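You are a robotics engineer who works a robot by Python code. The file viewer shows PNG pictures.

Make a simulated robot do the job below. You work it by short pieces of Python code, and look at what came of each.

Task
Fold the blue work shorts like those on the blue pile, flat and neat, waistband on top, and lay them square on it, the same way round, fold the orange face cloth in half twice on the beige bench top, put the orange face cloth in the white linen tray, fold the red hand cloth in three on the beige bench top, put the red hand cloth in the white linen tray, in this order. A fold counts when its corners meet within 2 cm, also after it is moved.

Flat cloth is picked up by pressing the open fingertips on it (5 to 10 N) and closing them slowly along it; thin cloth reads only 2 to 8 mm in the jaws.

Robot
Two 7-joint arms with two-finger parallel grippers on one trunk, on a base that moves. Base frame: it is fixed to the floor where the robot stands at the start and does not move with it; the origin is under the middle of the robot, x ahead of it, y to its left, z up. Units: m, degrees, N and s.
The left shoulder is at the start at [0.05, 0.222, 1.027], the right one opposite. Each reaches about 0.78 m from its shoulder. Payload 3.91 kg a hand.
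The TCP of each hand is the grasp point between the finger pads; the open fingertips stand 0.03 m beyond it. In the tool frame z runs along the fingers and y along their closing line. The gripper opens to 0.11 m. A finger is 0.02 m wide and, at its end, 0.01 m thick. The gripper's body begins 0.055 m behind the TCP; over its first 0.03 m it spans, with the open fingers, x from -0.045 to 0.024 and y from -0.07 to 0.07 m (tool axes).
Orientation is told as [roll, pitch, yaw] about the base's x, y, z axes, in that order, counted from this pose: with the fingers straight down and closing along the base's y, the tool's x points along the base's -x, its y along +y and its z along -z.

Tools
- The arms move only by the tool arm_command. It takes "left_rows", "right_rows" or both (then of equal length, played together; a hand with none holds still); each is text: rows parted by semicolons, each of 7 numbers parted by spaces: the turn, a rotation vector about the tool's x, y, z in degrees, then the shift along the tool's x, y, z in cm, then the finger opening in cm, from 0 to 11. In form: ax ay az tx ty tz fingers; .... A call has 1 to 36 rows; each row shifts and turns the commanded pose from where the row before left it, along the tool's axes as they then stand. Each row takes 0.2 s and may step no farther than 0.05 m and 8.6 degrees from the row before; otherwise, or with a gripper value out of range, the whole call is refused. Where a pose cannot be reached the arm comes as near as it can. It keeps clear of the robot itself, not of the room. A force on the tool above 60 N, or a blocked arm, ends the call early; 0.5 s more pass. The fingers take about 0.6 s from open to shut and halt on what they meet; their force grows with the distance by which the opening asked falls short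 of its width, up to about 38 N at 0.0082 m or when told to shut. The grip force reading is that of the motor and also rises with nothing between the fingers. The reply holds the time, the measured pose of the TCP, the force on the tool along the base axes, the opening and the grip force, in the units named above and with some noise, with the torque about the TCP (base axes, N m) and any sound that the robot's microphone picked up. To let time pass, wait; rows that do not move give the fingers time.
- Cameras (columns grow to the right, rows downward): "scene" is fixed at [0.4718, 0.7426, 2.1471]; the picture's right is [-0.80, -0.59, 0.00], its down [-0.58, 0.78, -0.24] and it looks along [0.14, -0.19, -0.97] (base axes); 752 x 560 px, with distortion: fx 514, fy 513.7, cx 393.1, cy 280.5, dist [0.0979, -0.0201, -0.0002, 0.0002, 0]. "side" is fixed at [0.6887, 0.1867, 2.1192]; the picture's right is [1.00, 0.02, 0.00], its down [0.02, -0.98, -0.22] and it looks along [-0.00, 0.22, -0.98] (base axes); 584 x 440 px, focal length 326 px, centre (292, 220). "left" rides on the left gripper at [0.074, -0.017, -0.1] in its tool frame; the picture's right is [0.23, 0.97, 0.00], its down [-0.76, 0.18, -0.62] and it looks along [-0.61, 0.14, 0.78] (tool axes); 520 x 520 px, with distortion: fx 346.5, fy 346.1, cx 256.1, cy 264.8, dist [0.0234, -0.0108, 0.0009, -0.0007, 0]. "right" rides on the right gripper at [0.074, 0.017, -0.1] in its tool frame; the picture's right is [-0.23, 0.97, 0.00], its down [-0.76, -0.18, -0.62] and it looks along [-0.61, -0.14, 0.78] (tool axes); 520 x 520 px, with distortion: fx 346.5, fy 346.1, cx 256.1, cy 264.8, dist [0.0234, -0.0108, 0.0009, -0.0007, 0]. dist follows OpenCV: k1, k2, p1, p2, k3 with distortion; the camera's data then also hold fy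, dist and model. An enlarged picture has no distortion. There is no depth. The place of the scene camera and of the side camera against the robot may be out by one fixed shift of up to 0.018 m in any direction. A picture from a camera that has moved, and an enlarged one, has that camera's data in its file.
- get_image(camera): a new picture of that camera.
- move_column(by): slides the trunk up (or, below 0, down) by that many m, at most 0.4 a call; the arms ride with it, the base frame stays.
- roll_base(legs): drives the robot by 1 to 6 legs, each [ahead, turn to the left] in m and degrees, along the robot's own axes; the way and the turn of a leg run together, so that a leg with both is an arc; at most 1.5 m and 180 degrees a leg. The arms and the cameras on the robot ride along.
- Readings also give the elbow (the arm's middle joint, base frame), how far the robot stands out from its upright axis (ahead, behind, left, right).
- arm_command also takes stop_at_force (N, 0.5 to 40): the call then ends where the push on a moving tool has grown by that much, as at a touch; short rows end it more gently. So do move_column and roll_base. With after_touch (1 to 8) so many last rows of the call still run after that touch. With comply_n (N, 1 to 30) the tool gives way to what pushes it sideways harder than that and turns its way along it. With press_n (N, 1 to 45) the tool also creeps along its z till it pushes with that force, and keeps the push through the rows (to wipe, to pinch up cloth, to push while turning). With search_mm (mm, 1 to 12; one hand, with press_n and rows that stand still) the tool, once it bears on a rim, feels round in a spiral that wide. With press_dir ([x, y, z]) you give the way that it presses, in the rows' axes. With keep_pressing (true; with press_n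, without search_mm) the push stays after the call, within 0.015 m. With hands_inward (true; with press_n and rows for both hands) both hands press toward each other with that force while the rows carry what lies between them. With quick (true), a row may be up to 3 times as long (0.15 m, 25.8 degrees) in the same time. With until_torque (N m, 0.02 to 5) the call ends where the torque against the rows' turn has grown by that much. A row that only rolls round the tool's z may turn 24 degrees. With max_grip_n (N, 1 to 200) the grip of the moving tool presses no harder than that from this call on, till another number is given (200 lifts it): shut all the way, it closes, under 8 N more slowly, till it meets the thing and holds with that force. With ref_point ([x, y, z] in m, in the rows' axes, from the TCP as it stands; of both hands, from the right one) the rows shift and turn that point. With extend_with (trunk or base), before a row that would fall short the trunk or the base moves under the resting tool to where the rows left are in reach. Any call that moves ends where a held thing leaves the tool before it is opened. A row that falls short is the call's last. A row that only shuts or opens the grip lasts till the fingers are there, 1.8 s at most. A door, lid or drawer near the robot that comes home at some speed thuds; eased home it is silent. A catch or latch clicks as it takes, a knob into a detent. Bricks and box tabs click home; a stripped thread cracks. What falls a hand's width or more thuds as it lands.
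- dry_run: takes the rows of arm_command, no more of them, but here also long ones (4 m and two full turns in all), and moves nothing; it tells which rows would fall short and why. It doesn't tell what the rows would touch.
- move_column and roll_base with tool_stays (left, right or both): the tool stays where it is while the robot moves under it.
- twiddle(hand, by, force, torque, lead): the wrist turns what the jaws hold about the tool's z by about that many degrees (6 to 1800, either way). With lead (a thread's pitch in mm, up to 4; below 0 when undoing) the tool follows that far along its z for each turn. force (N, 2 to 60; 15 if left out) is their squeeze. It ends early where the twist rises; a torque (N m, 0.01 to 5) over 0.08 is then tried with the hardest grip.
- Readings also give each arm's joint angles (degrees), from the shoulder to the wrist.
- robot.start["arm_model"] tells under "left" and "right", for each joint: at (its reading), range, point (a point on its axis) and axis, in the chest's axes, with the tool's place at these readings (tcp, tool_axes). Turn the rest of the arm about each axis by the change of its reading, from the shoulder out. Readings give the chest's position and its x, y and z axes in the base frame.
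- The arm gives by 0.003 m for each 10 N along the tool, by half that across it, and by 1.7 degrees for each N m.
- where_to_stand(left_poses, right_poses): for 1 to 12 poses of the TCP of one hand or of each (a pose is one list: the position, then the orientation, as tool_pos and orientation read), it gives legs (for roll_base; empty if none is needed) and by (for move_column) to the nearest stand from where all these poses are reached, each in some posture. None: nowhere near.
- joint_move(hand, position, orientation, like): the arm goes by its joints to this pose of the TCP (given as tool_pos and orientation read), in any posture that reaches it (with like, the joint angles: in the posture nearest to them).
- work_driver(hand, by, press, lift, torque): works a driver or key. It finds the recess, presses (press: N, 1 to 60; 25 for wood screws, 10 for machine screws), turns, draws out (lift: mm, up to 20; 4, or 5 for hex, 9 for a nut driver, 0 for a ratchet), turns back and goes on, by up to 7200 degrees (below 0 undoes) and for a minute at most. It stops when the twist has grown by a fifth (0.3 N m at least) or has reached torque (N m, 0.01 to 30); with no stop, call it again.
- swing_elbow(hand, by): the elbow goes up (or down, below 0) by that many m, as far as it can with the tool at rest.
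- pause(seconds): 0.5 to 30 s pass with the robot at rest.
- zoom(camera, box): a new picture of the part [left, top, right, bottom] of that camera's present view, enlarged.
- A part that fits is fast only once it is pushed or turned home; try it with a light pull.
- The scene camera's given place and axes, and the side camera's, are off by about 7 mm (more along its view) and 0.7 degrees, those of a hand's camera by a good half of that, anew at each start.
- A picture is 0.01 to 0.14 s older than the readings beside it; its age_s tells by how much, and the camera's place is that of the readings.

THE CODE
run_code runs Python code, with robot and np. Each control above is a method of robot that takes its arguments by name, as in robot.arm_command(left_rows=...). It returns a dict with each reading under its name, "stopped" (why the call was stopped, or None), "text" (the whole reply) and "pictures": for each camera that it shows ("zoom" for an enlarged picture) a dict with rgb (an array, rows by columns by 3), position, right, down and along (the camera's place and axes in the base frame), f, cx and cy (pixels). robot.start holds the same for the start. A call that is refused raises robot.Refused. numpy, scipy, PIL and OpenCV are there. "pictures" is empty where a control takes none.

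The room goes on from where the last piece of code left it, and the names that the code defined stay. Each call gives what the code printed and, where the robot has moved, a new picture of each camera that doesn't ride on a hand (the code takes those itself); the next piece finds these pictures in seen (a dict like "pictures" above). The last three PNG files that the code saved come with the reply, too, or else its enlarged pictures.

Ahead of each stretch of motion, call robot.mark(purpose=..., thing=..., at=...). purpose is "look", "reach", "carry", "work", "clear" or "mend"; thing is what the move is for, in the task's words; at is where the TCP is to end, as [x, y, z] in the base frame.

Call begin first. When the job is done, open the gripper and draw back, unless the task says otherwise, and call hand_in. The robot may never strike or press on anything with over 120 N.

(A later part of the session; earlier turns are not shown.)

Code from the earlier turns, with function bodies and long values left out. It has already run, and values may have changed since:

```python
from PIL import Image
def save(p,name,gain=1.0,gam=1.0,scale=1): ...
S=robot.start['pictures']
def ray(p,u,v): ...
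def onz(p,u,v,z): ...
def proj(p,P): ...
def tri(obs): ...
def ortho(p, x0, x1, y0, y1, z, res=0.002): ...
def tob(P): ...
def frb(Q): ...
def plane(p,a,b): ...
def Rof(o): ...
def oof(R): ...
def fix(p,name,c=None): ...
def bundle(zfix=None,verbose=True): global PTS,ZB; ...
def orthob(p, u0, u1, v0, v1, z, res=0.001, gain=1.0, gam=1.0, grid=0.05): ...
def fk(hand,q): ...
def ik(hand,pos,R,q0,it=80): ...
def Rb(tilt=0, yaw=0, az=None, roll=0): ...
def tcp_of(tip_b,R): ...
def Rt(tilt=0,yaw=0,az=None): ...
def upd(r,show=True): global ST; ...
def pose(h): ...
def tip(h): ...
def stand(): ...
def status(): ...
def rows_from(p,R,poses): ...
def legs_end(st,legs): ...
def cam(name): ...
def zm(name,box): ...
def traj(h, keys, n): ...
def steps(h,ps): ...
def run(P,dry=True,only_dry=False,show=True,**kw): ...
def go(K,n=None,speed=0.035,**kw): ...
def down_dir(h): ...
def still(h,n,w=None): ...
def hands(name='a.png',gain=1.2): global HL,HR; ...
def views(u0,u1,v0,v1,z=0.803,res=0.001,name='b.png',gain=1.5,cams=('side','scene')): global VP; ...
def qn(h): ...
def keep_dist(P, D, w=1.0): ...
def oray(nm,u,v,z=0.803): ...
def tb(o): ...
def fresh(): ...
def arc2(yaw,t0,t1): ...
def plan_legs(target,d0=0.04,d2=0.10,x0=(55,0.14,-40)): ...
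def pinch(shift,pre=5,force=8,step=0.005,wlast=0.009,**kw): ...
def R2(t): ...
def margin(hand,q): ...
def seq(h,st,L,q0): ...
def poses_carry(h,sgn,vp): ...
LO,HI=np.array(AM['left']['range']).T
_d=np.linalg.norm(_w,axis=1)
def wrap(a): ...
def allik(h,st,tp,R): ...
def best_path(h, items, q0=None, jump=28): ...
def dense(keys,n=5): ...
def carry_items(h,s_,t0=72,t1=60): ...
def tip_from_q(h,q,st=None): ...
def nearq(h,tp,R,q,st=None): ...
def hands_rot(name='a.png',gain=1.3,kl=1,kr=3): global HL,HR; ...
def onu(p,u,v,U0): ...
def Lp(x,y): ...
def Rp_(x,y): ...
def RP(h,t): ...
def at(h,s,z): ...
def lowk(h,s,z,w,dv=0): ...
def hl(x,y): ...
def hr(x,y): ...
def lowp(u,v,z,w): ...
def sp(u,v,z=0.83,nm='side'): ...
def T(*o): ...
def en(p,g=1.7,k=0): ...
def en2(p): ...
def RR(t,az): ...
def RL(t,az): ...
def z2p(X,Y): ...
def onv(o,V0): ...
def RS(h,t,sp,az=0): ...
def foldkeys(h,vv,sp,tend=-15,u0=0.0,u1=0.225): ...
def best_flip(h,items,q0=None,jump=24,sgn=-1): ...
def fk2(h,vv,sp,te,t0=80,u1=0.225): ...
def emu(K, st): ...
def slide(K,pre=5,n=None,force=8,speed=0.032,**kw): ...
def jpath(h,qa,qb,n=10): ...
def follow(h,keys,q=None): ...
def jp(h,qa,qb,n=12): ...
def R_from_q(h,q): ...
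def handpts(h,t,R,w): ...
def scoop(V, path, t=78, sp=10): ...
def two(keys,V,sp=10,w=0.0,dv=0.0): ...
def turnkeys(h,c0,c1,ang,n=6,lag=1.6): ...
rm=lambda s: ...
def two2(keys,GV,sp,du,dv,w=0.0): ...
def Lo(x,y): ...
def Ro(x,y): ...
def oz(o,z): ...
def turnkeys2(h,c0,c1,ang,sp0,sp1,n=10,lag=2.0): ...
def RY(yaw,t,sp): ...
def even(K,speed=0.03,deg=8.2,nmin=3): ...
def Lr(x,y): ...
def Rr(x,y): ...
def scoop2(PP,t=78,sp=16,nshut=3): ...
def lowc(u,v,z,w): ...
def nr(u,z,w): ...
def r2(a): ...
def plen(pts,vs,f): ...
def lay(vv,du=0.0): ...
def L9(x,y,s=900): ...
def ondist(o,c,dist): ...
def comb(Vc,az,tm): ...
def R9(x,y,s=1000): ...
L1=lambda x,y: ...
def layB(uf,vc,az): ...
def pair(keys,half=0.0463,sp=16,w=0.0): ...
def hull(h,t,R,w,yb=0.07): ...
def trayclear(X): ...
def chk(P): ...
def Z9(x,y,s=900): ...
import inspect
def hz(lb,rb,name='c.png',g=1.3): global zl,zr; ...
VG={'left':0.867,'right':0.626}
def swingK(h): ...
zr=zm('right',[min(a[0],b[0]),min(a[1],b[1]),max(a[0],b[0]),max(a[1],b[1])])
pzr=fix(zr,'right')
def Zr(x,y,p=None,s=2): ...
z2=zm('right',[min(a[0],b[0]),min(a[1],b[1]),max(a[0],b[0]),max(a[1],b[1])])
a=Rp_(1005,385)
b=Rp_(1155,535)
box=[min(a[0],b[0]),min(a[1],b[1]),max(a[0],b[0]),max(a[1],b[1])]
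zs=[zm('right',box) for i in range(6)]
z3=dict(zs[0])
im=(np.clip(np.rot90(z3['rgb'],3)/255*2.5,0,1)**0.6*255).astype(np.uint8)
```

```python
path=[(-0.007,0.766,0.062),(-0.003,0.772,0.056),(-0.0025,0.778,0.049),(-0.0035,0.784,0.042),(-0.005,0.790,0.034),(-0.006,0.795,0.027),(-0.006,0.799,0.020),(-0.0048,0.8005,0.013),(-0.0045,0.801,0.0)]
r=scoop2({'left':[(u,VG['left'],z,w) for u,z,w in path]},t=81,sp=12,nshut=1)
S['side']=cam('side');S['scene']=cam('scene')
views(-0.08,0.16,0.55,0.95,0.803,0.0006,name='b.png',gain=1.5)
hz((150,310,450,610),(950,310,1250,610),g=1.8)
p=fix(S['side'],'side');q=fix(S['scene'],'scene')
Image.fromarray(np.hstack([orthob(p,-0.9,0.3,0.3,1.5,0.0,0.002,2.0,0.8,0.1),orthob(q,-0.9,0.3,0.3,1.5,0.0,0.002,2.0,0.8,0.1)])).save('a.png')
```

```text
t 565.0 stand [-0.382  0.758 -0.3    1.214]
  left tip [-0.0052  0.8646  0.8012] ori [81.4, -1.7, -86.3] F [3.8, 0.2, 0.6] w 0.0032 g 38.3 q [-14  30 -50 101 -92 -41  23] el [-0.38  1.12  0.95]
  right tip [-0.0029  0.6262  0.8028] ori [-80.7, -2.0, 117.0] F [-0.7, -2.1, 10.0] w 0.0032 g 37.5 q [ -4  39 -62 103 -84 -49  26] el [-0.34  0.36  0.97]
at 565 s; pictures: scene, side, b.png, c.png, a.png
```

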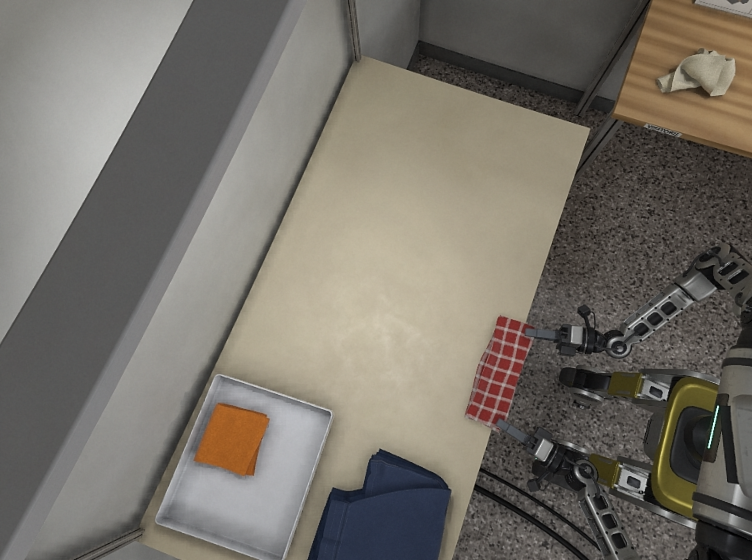

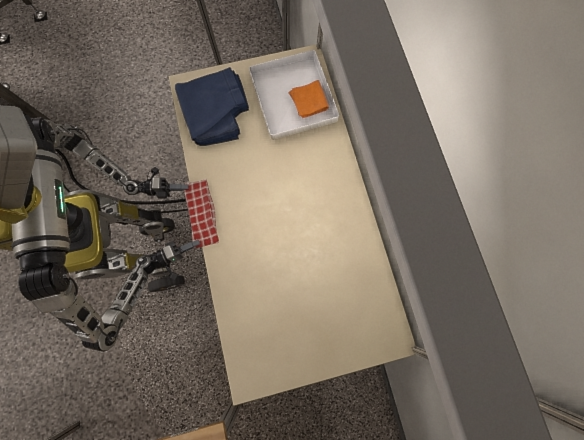

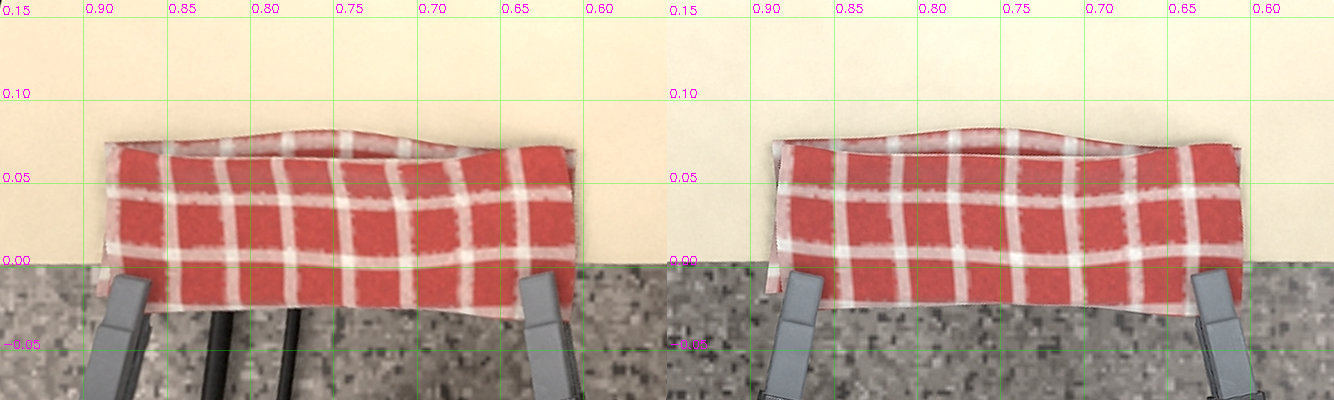

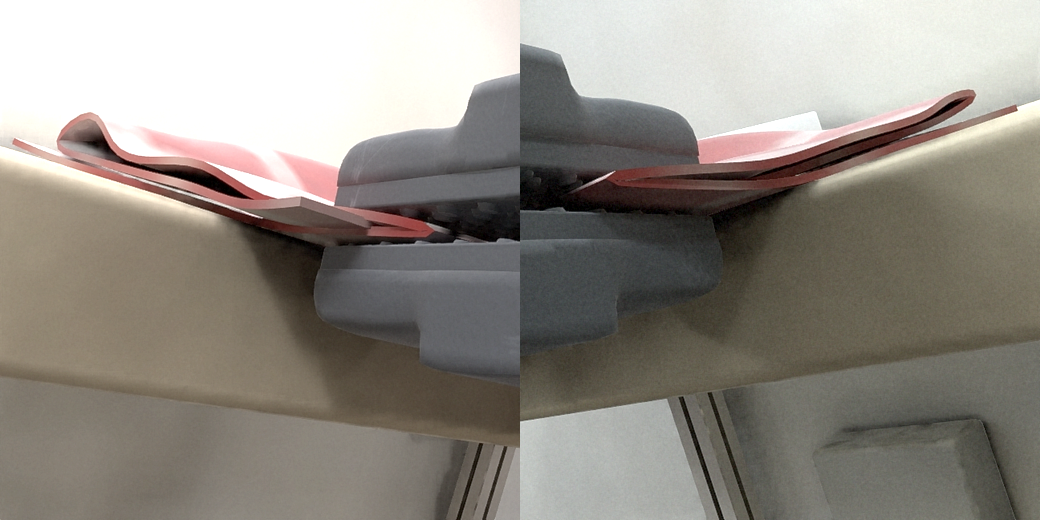

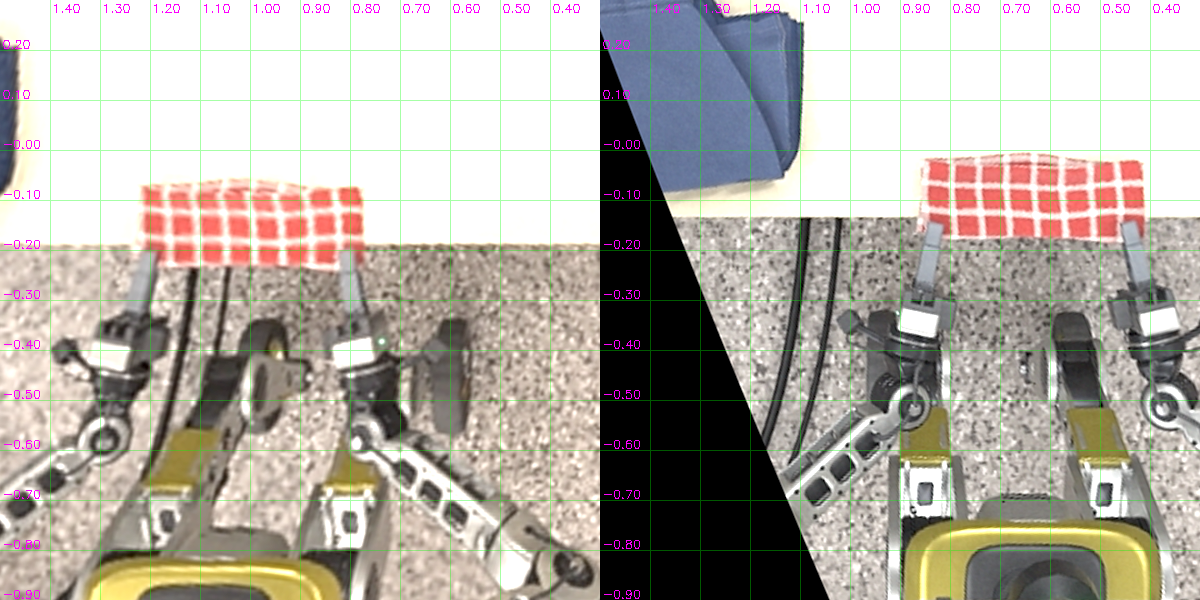

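```python
views(0.33,0.72,0.95,1.39,0.803,0.0006,name='b.png',gain=1.15)
views(0.33,0.72,0.95,1.39,0.855,0.0006,name='a.png',gain=1.15)
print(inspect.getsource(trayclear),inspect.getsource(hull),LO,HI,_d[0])
```

```text
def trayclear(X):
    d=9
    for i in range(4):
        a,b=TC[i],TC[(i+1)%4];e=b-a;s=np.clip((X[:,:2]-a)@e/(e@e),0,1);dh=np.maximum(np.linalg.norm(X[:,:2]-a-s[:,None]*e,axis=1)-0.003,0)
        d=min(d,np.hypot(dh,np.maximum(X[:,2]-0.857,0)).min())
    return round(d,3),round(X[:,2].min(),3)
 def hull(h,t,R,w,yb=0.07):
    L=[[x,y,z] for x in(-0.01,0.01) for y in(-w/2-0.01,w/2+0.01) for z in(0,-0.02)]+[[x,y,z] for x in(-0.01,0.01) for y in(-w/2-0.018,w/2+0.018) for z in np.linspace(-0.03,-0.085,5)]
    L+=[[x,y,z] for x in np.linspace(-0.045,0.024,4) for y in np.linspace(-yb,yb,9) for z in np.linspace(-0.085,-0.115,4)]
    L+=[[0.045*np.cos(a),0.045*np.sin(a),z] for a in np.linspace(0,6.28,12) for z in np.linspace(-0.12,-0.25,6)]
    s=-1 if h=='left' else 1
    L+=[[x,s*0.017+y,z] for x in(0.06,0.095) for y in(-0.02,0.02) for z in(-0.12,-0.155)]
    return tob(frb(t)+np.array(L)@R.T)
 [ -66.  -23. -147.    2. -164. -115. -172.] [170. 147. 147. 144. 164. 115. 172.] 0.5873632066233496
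at 565 s; pictures: b.png, a.png
```

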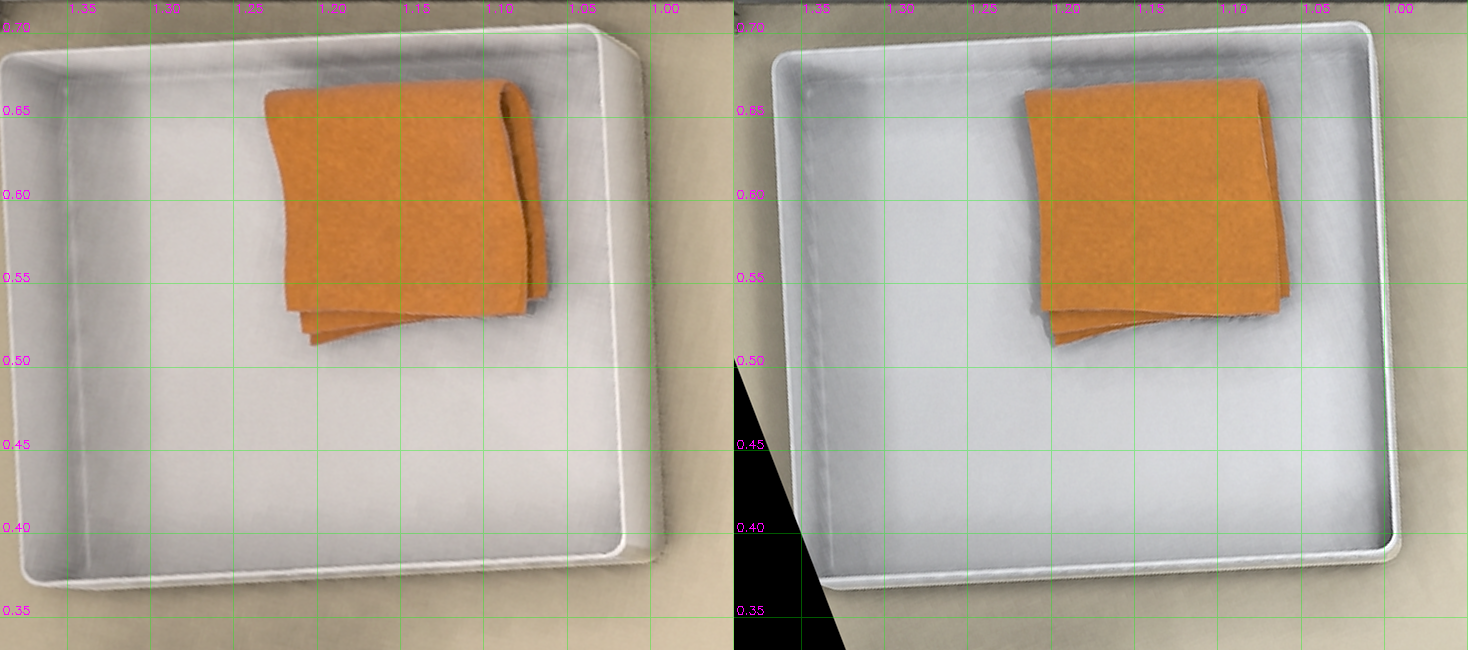

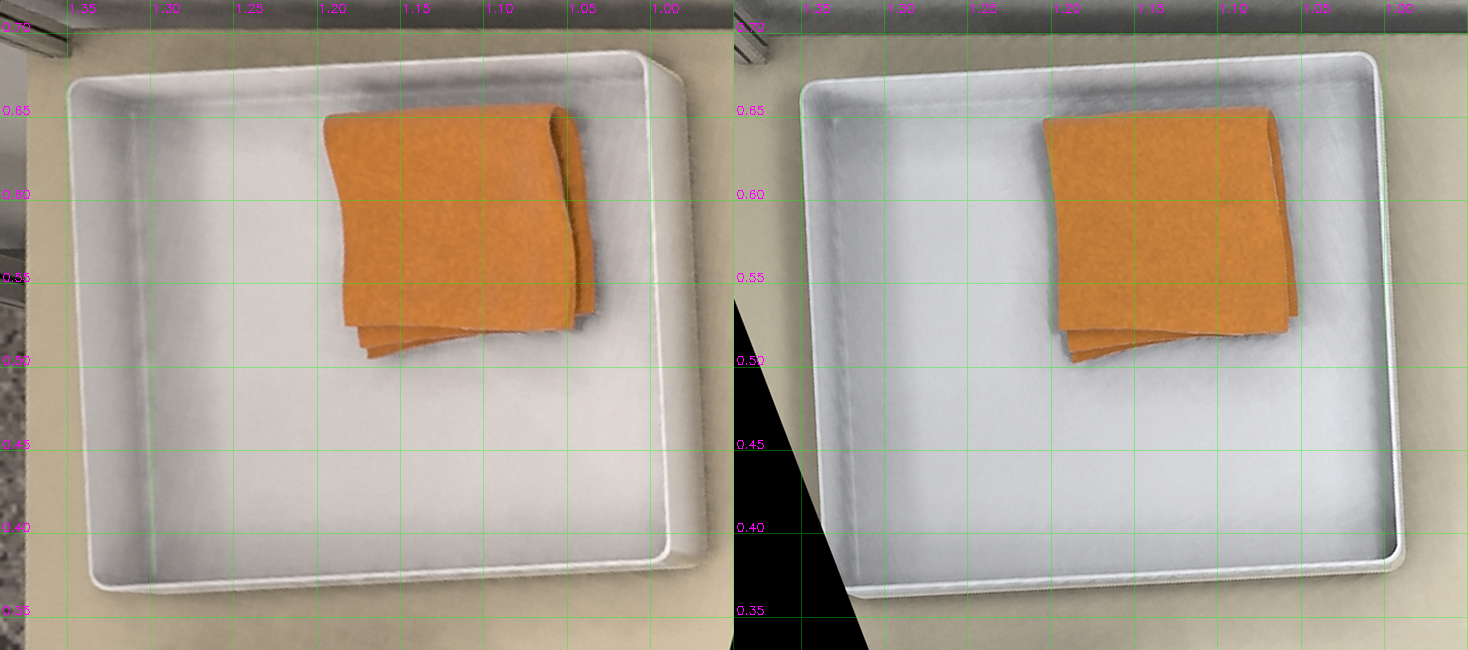

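```python
HALF=0.1190
LAY=[([0.465,1.166,0.97],55),([0.475,1.166,0.885],45),([0.452,1.165,0.852],33),([0.424,1.164,0.820],22),([0.44,1.164,0.90],28)]
def score(st,az=3.5,show=False):
    out=[]
    for c,t in LAY:
        K=pair([(1,c,t,az)],half=HALF,sp=12)
        for h in K:
            res=allik(h,st,K[h][0][1],K[h][0][2])
            if res is None: out.append(-99);continue
            Q,m,el=res;m=np.where(el[:,2]>0.96,m,-60);i=m.argmax();out.append(m[i])
            if show: print(h,c,t,Q[i].round(0),round(m[i]),el[i].round(2))
    return min(out),out
for u in(-0.155,-0.17):
  for v,hd in[(0.80,8),(0.81,12),(0.82,5),(0.83,0),(0.83,5),(0.83,10),(0.835,14),(0.84,19)]:
    print(u,v,hd,[(z,round(float(score([u,v,hd,z])[0]))) for z in(1.05,1.10,1.15,1.21)])
```

```text
-0.155 0.8 8 [(1.05, -99), (1.1, -99), (1.15, -99), (1.21, -99)]
-0.155 0.81 12 [(1.05, 9), (1.1, 7), (1.15, 2), (1.21, -99)]
-0.155 0.82 5 [(1.05, -99), (1.1, -99), (1.15, -99), (1.21, -99)]
-0.155 0.83 0 [(1.05, -99), (1.1, -99), (1.15, -99), (1.21, -99)]
-0.155 0.83 5 [(1.05, -2), (1.1, -99), (1.15, -99), (1.21, -99)]
-0.155 0.83 10 [(1.05, 11), (1.1, 10), (1.15, 6), (1.21, -99)]
-0.155 0.835 14 [(1.05, 20), (1.1, 19), (1.15, 15), (1.21, -99)]
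-0.155 0.84 19 [(1.05, 13), (1.1, 8), (1.15, -99), (1.21, -99)]
-0.17 0.8 8 [(1.05, -99), (1.1, -99), (1.15, -99), (1.21, -99)]
-0.17 0.81 12 [(1.05, 5), (1.1, -2), (1.15, -99), (1.21, -99)]
-0.17 0.82 5 [(1.05, -99), (1.1, -99), (1.15, -99), (1.21, -99)]
-0.17 0.83 0 [(1.05, -99), (1.1, -99), (1.15, -99), (1.21, -99)]
-0.17 0.83 5 [(1.05, -99), (1.1, -99), (1.15, -99), (1.21, -99)]
-0.17 0.83 10 [(1.05, 7), (1.1, 5), (1.15, -99), (1.21, -99)]
-0.17 0.835 14 [(1.05, 16), (1.1, 11), (1.15, -4), (1.21, -99)]
-0.17 0.84 19 [(1.05, -99), (1.1, -99), (1.15, -99), (1.21, -99)]
at 565 s; pictures: none, as the robot has not moved
```

```python
for v,hd in[(0.82,14),(0.82,16),(0.83,14),(0.83,16),(0.83,17.5),(0.835,16),(0.84,15)]:
    print(v,hd,[(z,round(float(score([-0.157,v,hd,z])[0]))) for z in(1.05,1.08,1.10,1.12,1.15)])
st=[-0.157,0.83,15.5,1.10]
score(st,show=True)
s0=stand();print(s0)
for legs in ([[0.10,27],[0.137,-11.2]],[[0.07,24],[0.167,-8.2]],[[0,18],[0.236,0]],[[0.04,20],[0.197,-4]]):
    print(legs,legs_end(s0,legs).round(3))
```

```text
0.82 14 [(1.05, 16), (1.08, 16), (1.1, 15), (1.12, 12), (1.15, 5)]
0.82 16 [(1.05, 13), (1.08, 11), (1.1, 8), (1.12, 4), (1.15, -99)]
0.83 14 [(1.05, 19), (1.08, 18), (1.1, 18), (1.12, 17), (1.15, 11)]
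0.83 16 [(1.05, 17), (1.08, 15), (1.1, 13), (1.12, 10), (1.15, 1)]
0.83 17.5 [(1.05, 12), (1.08, 10), (1.1, 7), (1.12, 2), (1.15, -99)]
0.835 16 [(1.05, 19), (1.08, 17), (1.1, 15), (1.12, 12), (1.15, 5)]
0.84 15 [(1.05, 23), (1.08, 22), (1.1, 20), (1.12, 17), (1.15, 12)]
left [0.465, 1.166, 0.97] 55 [ 89.  46. -90.  64. 103. -35. -98.] 46 [-0.01  1.31  1.1 ]
right [0.465, 1.166, 0.97] 55 [ 89.   4. -90.  70.  36. -68.  -7.] 27 [0.24 0.71 1.1 ]
left [0.475, 1.166, 0.885] 45 [  83.   36.  -88.   48.  107.  -41. -106.] 30 [0.03 1.28 1.07]
right [0.475, 1.166, 0.885] 45 [ 82.   1. -89.  58.  41. -62. -13.] 24 [0.23 0.72 1.06]
left [0.452, 1.165, 0.852] 33 [  82.   32.  -88.   40.  106.  -53. -105.] 22 [0.04 1.26 1.07]
right [0.452, 1.165, 0.852] 33 [ 81.  -1. -89.  54.  55. -63. -19.] 22 [0.23 0.73 1.06]
left [0.424, 1.164, 0.82] 22 [  81.   28.  -88.   33.  104.  -63. -105.] 15 [0.06 1.25 1.06]
right [0.424, 1.164, 0.82] 22 [ 80.  -2. -89.  49.  67. -64. -25.] 21 [0.22 0.74 1.05]
left [0.44, 1.164, 0.9] 28 [  89.   32.  -90.   41.  105.  -63. -101.] 23 [0.05 1.27 1.09]
right [0.44, 1.164, 0.9] 28 [ 89.  -0. -90.  54.  68. -67. -22.] 23 [0.23 0.73 1.09]
(np.float64(-0.3816053410386806), np.float64(0.7576404052654215), np.float64(-0.29999999999999893), np.float64(1.2145))
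[[0.1, 27], [0.137, -11.2]] [-0.158  0.83  15.5  ]
[[0.07, 24], [0.167, -8.2]] [-0.156  0.828 15.5  ]
[[0, 18], [0.236, 0]] [-0.157  0.829 17.7  ]
[[0.04, 20], [0.197, -4]] [-0.155  0.824 15.7  ]
at 565 s; pictures: none, as the robot has not moved
```

```python
robot.mark(purpose='carry',thing='red hand cloth',at=frb([0.20,0.93,1.12]).tolist())
c0=(tip('left')+tip('right'))/2;print(c0,np.linalg.norm(tip('left')-tip('right')))
K=pair([(0.12,[0.003,c0[1],0.828],73,0.3),(0.34,[0.035,c0[1],0.885],62,0),(0.65,[0.11,0.775,0.99],58,-2),(1,[0.22,0.835,1.105],58,-6)],half=HALF,sp=12)
P=even(K,0.032);print(len(P['left']))
r=run(P)
S['side']=cam('side');S['scene']=cam('scene')
hands_rot()
hz((120,330,470,680),(930,310,1280,660),g=1.6)
```

```text
[-0.004   0.7454  0.802 ] 0.2383687851893727
14
t 568.4 stand [-0.381  0.758 -0.3    1.215]
  left tip [0.2337 0.9523 1.1042] ori [58.6, -6.3, -90.9] F [1.7, -1.1, -1.9] w 0.0032 g 37.6 q [ 49  41 -32 105  44 -66 -64] el [-0.14  1.17  1.08]
  right tip [0.2095 0.7181 1.0999] ori [-57.8, -6.1, 109.9] F [1.2, -0.5, 1.5] w 0.0032 g 38.5 q [ 57  16 -50 105  14 -86 -36] el [-0.08  0.47  1.07]
at 570 s; pictures: scene, side, a.png, c.png
```

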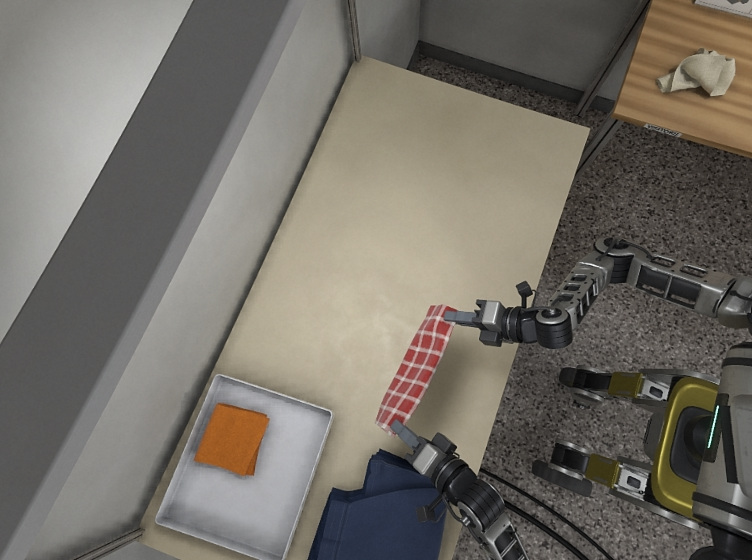

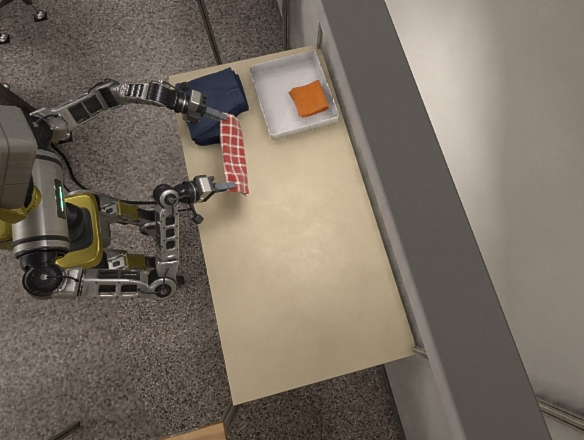

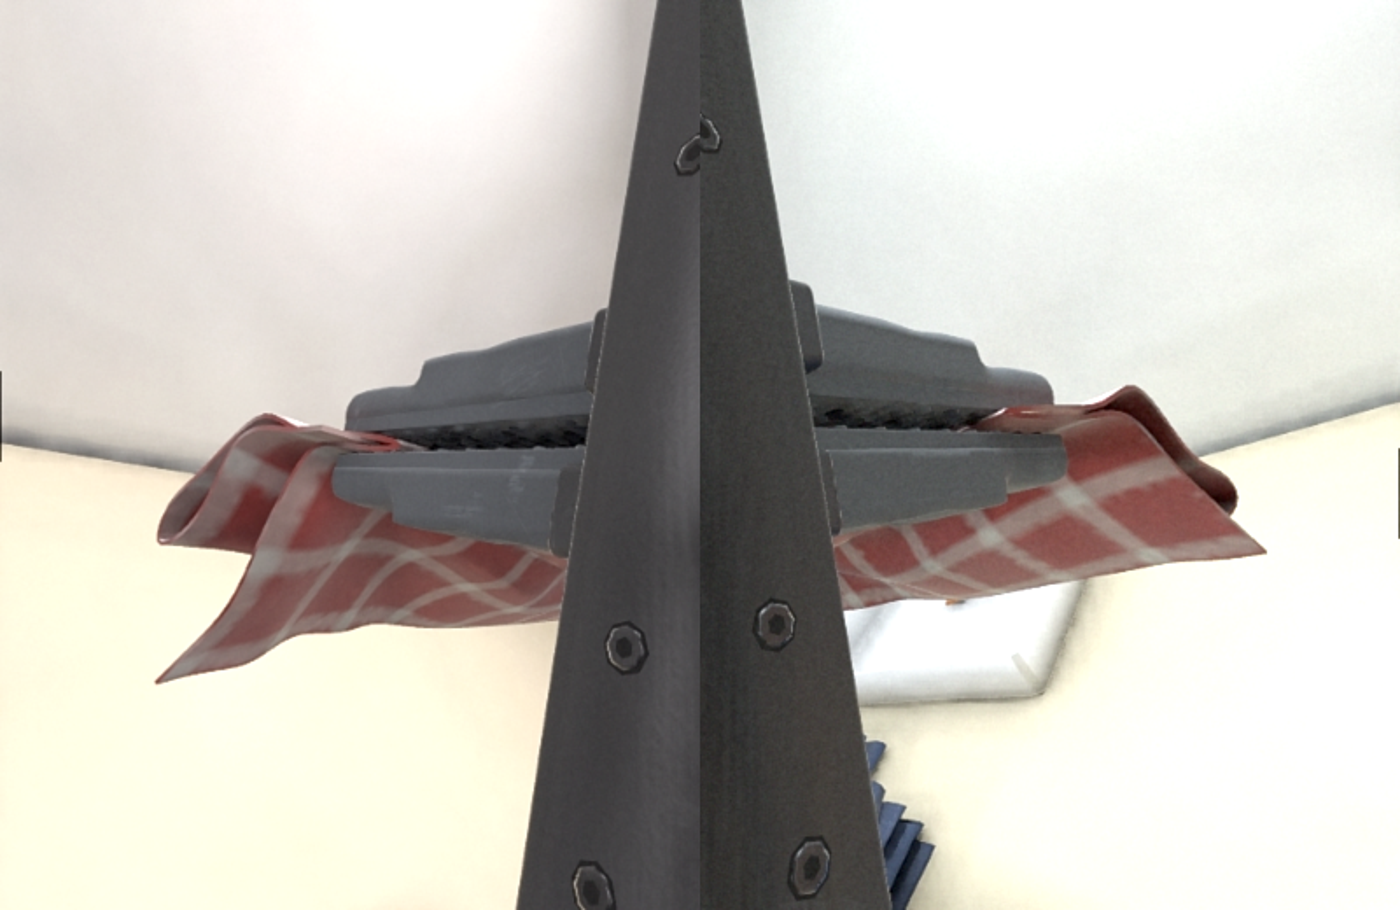

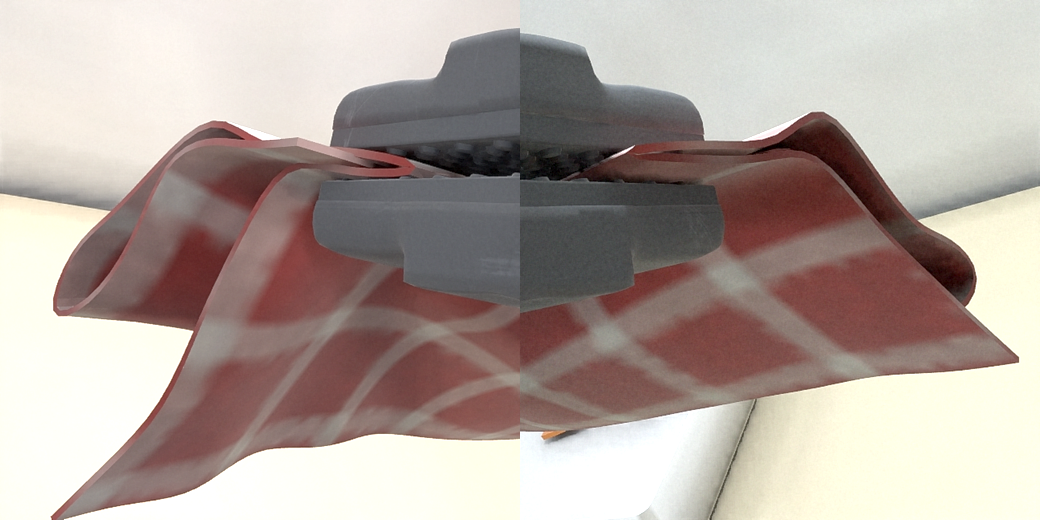

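```python
s0=stand();legs=[[0.09,27.5],[0.148,-12.7]];print(legs_end(s0,legs))
robot.mark(purpose='carry',thing='red hand cloth',at=frb([0.37,1.17,1.0]).tolist())
r=robot.roll_base(legs=legs);upd(r);print(r['stopped'])
if r['stopped'] is None:
    r=robot.move_column(by=1.095-stand()[3]);upd(r);print(r['stopped'])
S['side']=cam('side');S['scene']=cam('scene')
views(0.25,0.60,0.93,1.39,0.94,0.0007,name='b.png',gain=1.3)
hands_rot()
```

```text
[-0.1565  0.8308 14.5   ]
t 572.7 stand [-0.153  0.828 13.4    1.215]
  left tip [0.3965 1.1648 1.1041] ori [58.5, -6.2, -77.0] F [2.7, -0.4, -1.2] w 0.0032 g 37.8 q [ 49  41 -32 105  45 -66 -64] el [-0.02  1.28  1.08]
  right tip [0.4296 0.9313 1.0995] ori [-57.8, -6.2, 123.7] F [-0.7, 1.7, 1.5] w 0.0032 g 38.5 q [ 57  16 -50 105  14 -86 -36] el [0.21 0.62 1.07]
None
t 575.1 stand [-0.153  0.828 13.3    1.095]
  left tip [0.3967 1.1648 0.9858] ori [58.6, -6.2, -77.0] F [2.8, 0.3, -0.9] w 0.0032 g 37.7 q [ 49  41 -32 105  45 -66 -64] el [-0.02  1.28  0.96]
  right tip [0.43   0.9315 0.981 ] ori [-57.8, -6.2, 123.7] F [0.8, 0.8, 1.5] w 0.0032 g 37.8 q [ 57  16 -50 104  14 -86 -36] el [0.21 0.62 0.95]
None
at 575 s; pictures: scene, side, b.png, a.png
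```

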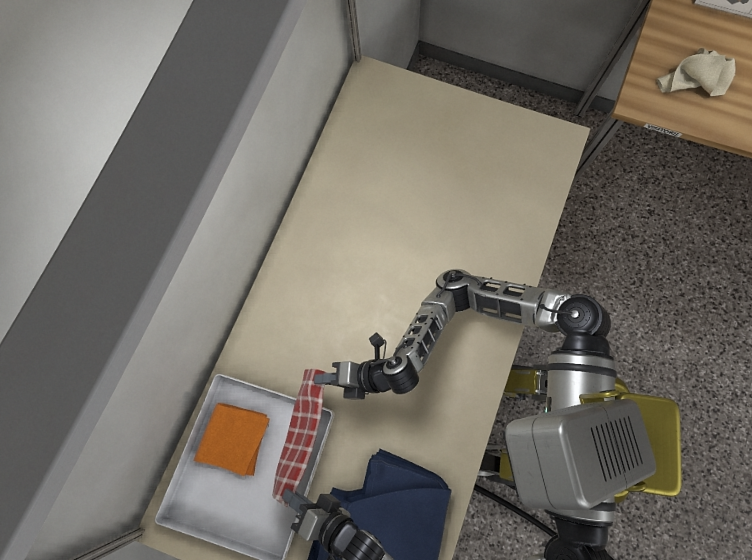

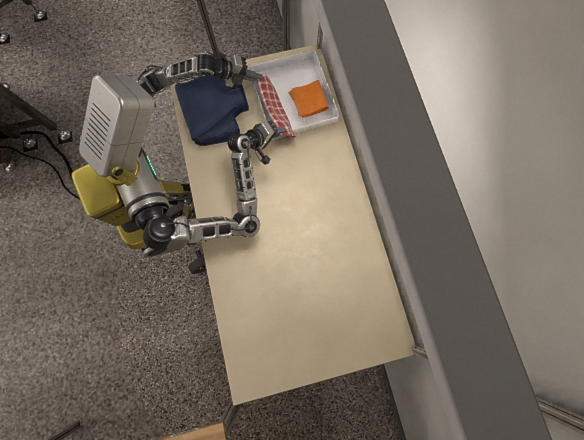

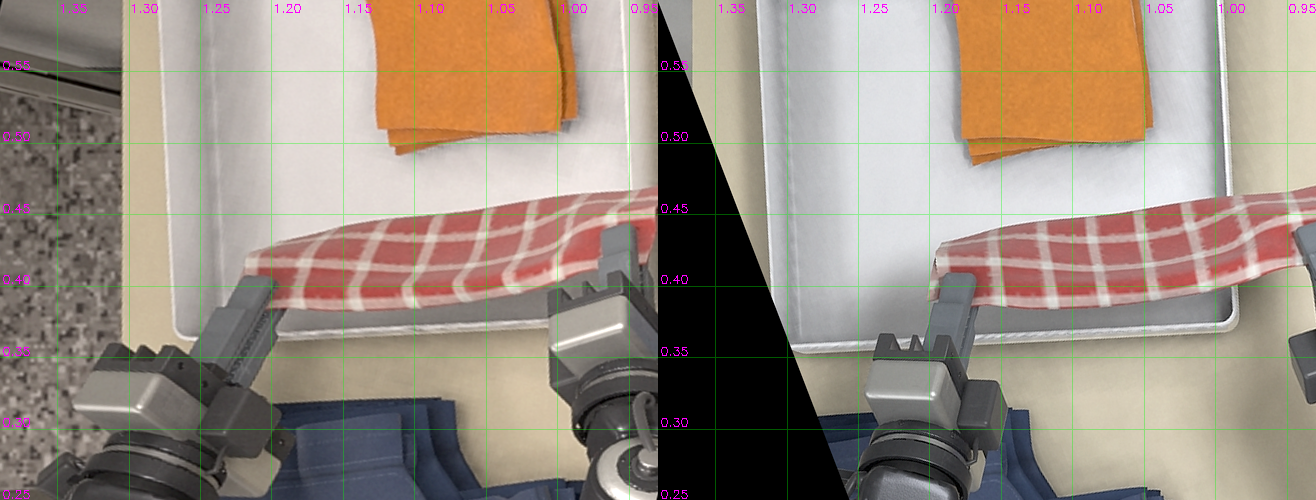

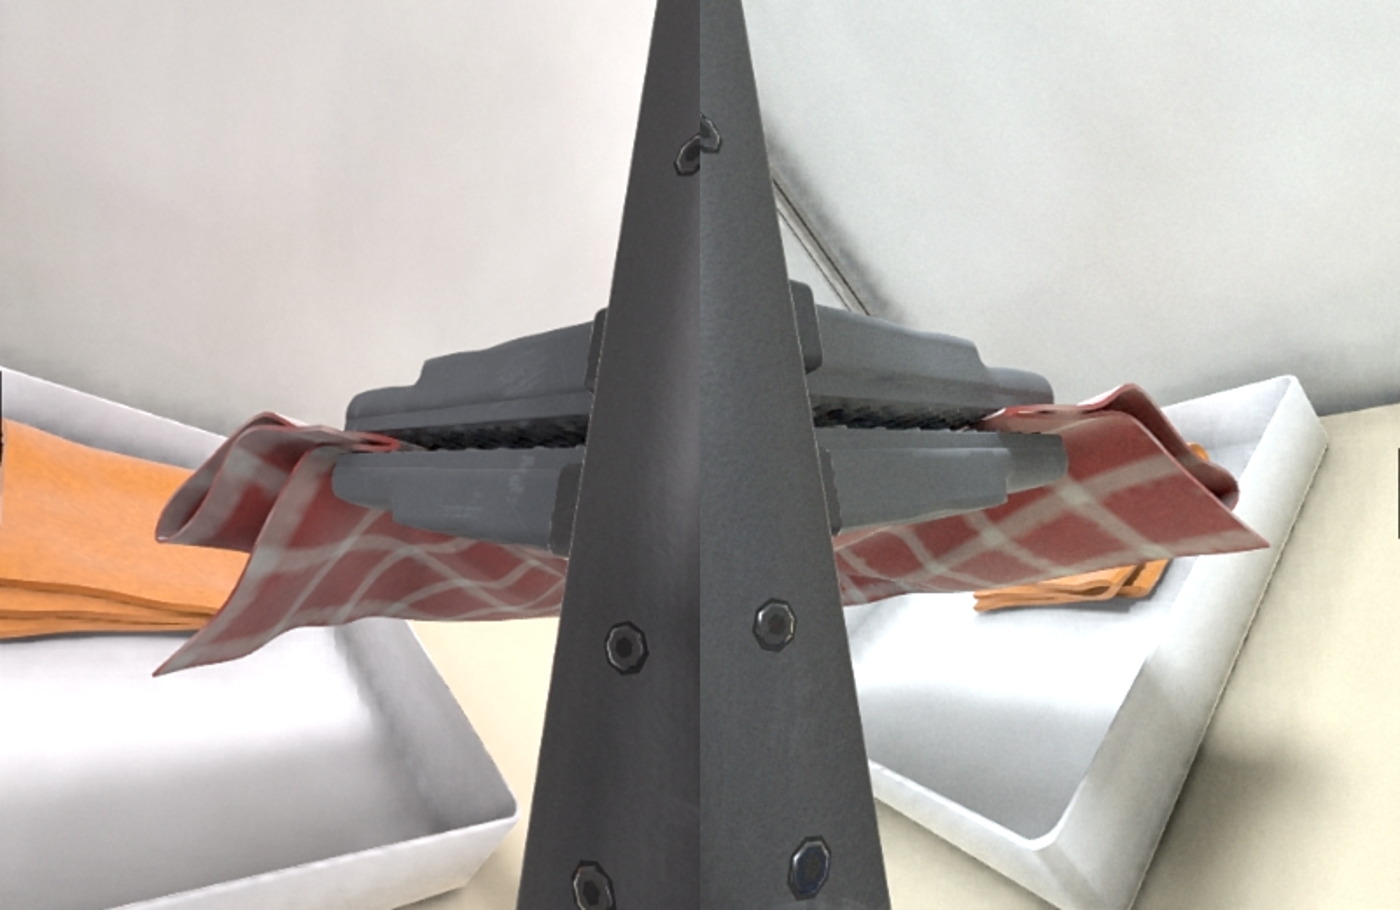

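```python
robot.mark(purpose='carry',thing='red hand cloth',at=frb([0.445,1.283,0.94]).tolist())
K=pair([(0.55,[0.458,1.150,0.982],50,4.5),(0.75,[0.473,1.166,0.958],44,3.5),(1,[0.478,1.167,0.912],39,3.5)],half=HALF,sp=12)
P=even(K,0.025);chk(P)
r=run(P)
S['side']=cam('side');S['scene']=cam('scene')
views(0.35,0.60,0.96,1.38,0.86,0.0006,name='b.png',gain=1.3)
hands_rot(gain=1.1)
```

```text
[('left', [0.401, 1.176, 0.986], 0.116, 0.969), ('right', [0.433, 0.943, 0.981], 0.119, 0.966)]
[('left', [0.41, 1.199, 0.986], 0.118, 0.971), ('right', [0.44, 0.965, 0.982], 0.115, 0.968)]
[('left', [0.421, 1.222, 0.985], 0.121, 0.972), ('right', [0.447, 0.986, 0.982], 0.112, 0.968)]
[('left', [0.432, 1.244, 0.984], 0.124, 0.971), ('right', [0.455, 1.007, 0.982], 0.112, 0.969)]
[('left', [0.445, 1.265, 0.983], 0.124, 0.97), ('right', [0.465, 1.027, 0.982], 0.114, 0.969)]
[('left', [0.46, 1.28, 0.971], 0.112, 0.959), ('right', [0.476, 1.043, 0.972], 0.108, 0.959)]
[('left', [0.468, 1.285, 0.949], 0.09, 0.937), ('right', [0.482, 1.048, 0.949], 0.09, 0.937)]
[('left', [0.47, 1.286, 0.924], 0.07, 0.913), ('right', [0.485, 1.048, 0.924], 0.069, 0.913)]
[('left', [0.471, 1.286, 0.912], 0.06, 0.901), ('right', [0.485, 1.048, 0.912], 0.06, 0.901)]
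t 577.7 stand [-0.153  0.828 13.3    1.095]
  left tip [0.471  1.2852 0.9113] ori [39.6, -9.5, -78.9] F [3.0, 1.1, -0.3] w 0.0032 g 37.5 q [  70   29  -36   44   64  -69 -105] el [0.06 1.25 1.02]
  right tip [0.4852 1.048  0.9102] ori [-39.6, -9.1, 116.4] F [-0.4, 0.2, 1.0] w 0.0032 g 38.3 q [ 70 -12 -48  49  19 -74 -39] el [0.2  0.76 1.01]
at 579 s; pictures: scene, side, b.png, a.png
```

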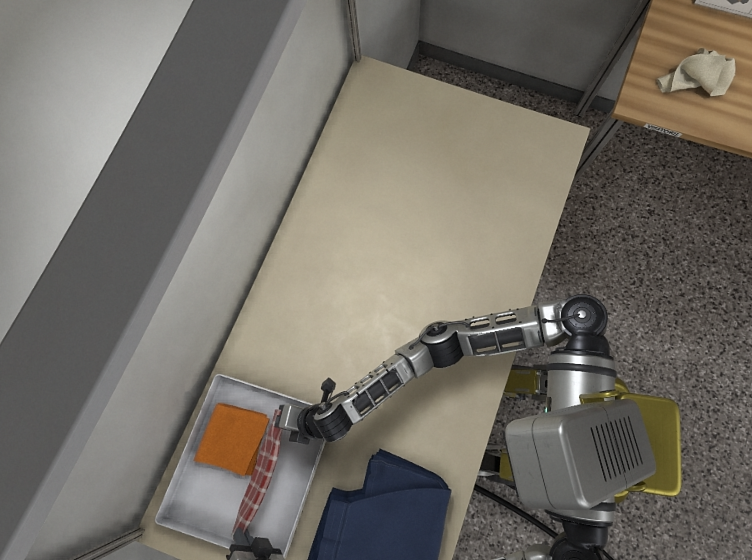

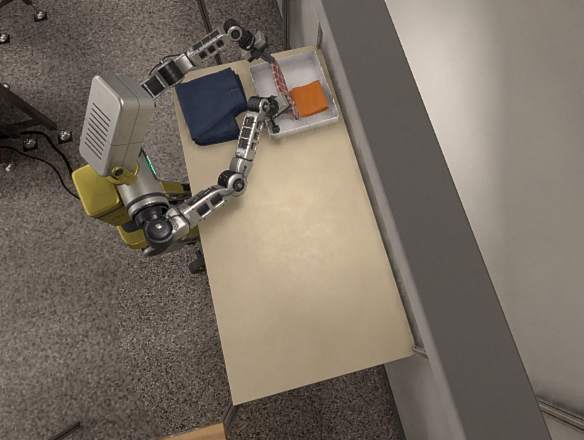

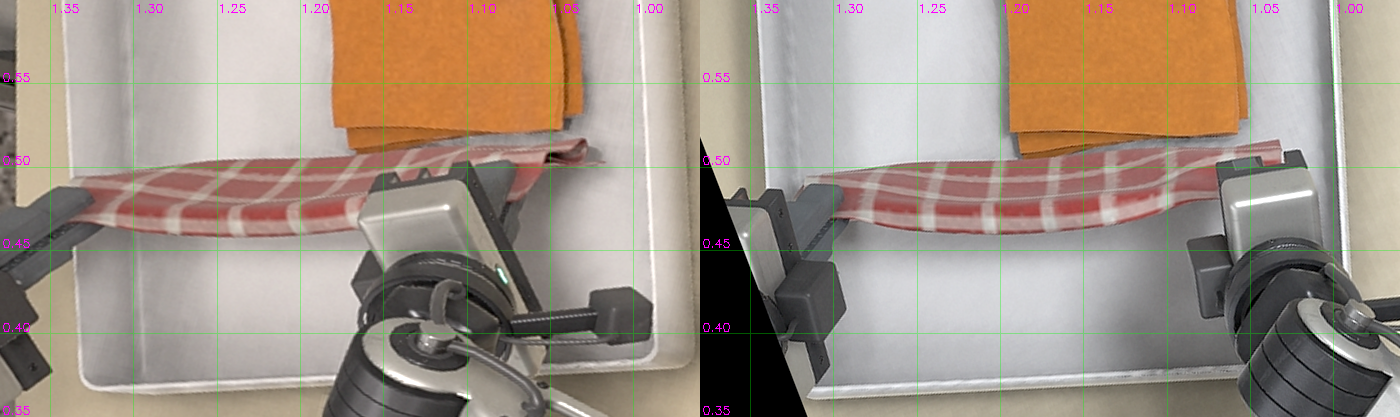

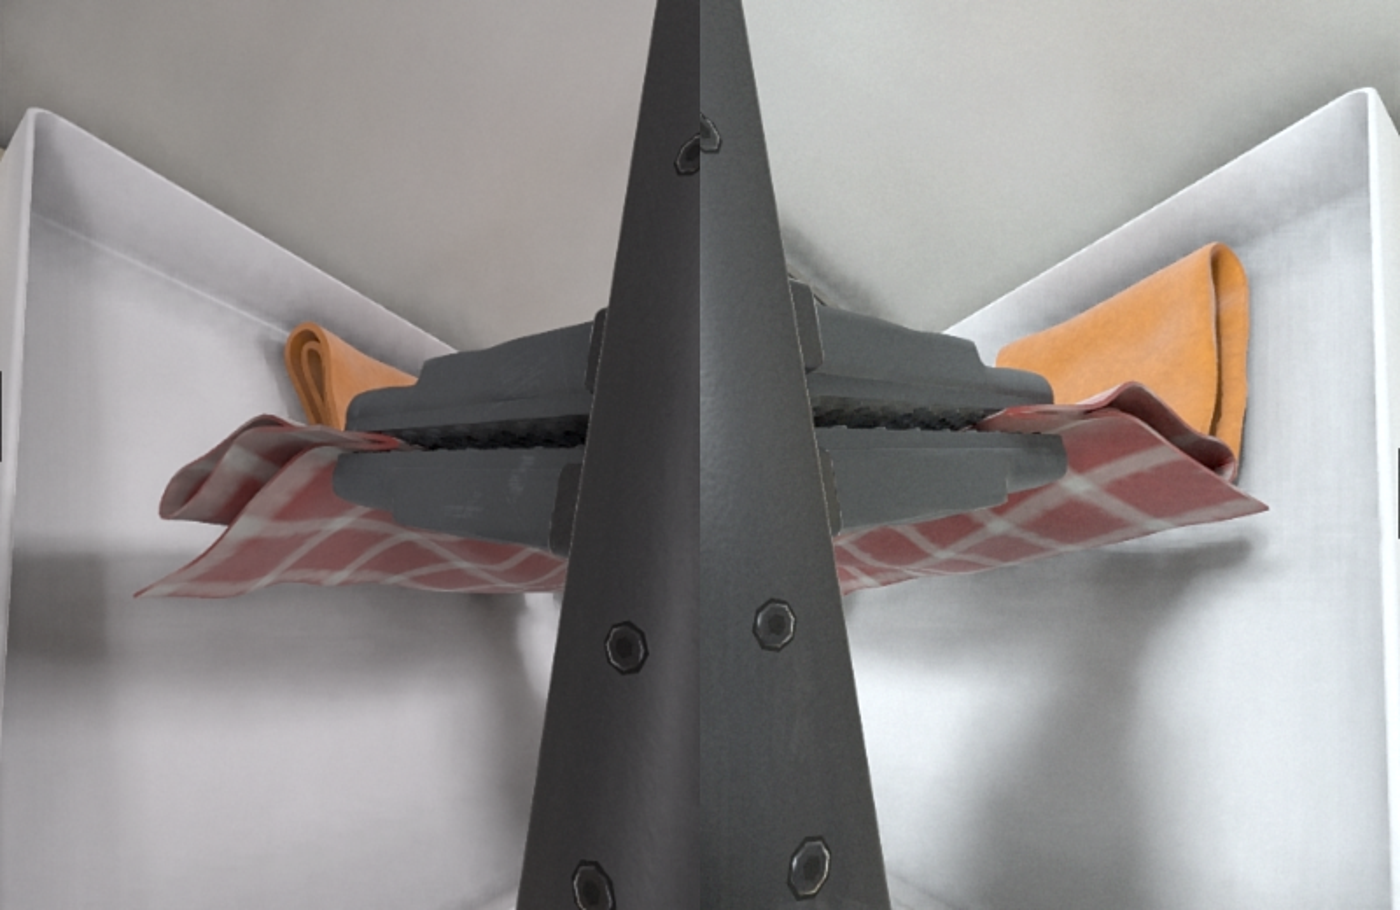

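```python
print('R bottom corner',T(Rr(1269,509),sp(0.503,1.017,0.86,'side')),'R nose',T(Rr(1232,478),sp(0.510,1.028,0.86,'side')))
for v in(1.305,1.312,1.32):print('L corner',onv(Lr(134,597),v),'L nose',onv(Lr(162,515),v))
for x,y,v in[(250,597,1.27),(340,588,1.23),(430,590,1.19),(520,592,1.13)]:print('Ledge',onv(Lr(x,y),v),oz(Lr(x,y),0.83))
for x,y in[(1170,528),(1060,548),(950,570),(860,590)]:print('Redge',oz(Rr(x,y),0.83),oz(Rr(x,y),0.82))
views(0.44,0.55,1.24,1.36,0.84,0.0002,name='b.png',gain=1.3)
hz((100,380,400,680),(1000,330,1300,630),g=1.3)
```

```text
R bottom corner (array([0.5062, 1.0272, 0.839 ]), [0.0011, 0.0011]) R nose (array([0.5121, 1.034 , 0.8474]), [0.0009, 0.0009])
L corner [0.4711 1.305  0.8295] L nose [0.4882 1.305  0.8456]
L corner [0.4625 1.312  0.8439] L nose [0.478  1.312  0.8585]
L corner [0.4527 1.32   0.8603] L nose [0.4664 1.32   0.8733]
Ledge [0.4738 1.27   0.8319] [0.475  1.2686 0.83  ]
Ledge [0.4827 1.23   0.831 ] [0.4834 1.229  0.83  ]
Ledge [0.4814 1.19   0.841 ] [0.4893 1.1754 0.83  ]
Ledge [0.4844 1.13   0.8476] [0.498  1.0978 0.83  ]
Redge [0.5081 1.0624 0.83  ] [0.5148 1.0699 0.82  ]
Redge [0.5029 1.1088 0.83  ] [0.5092 1.1194 0.82  ]
Redge [0.4945 1.1736 0.83  ] [0.5003 1.1883 0.82  ]
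Redge [0.4835 1.2482 0.83  ] [0.4886 1.2678 0.82  ]
at 579 s; pictures: b.png, c.png
```

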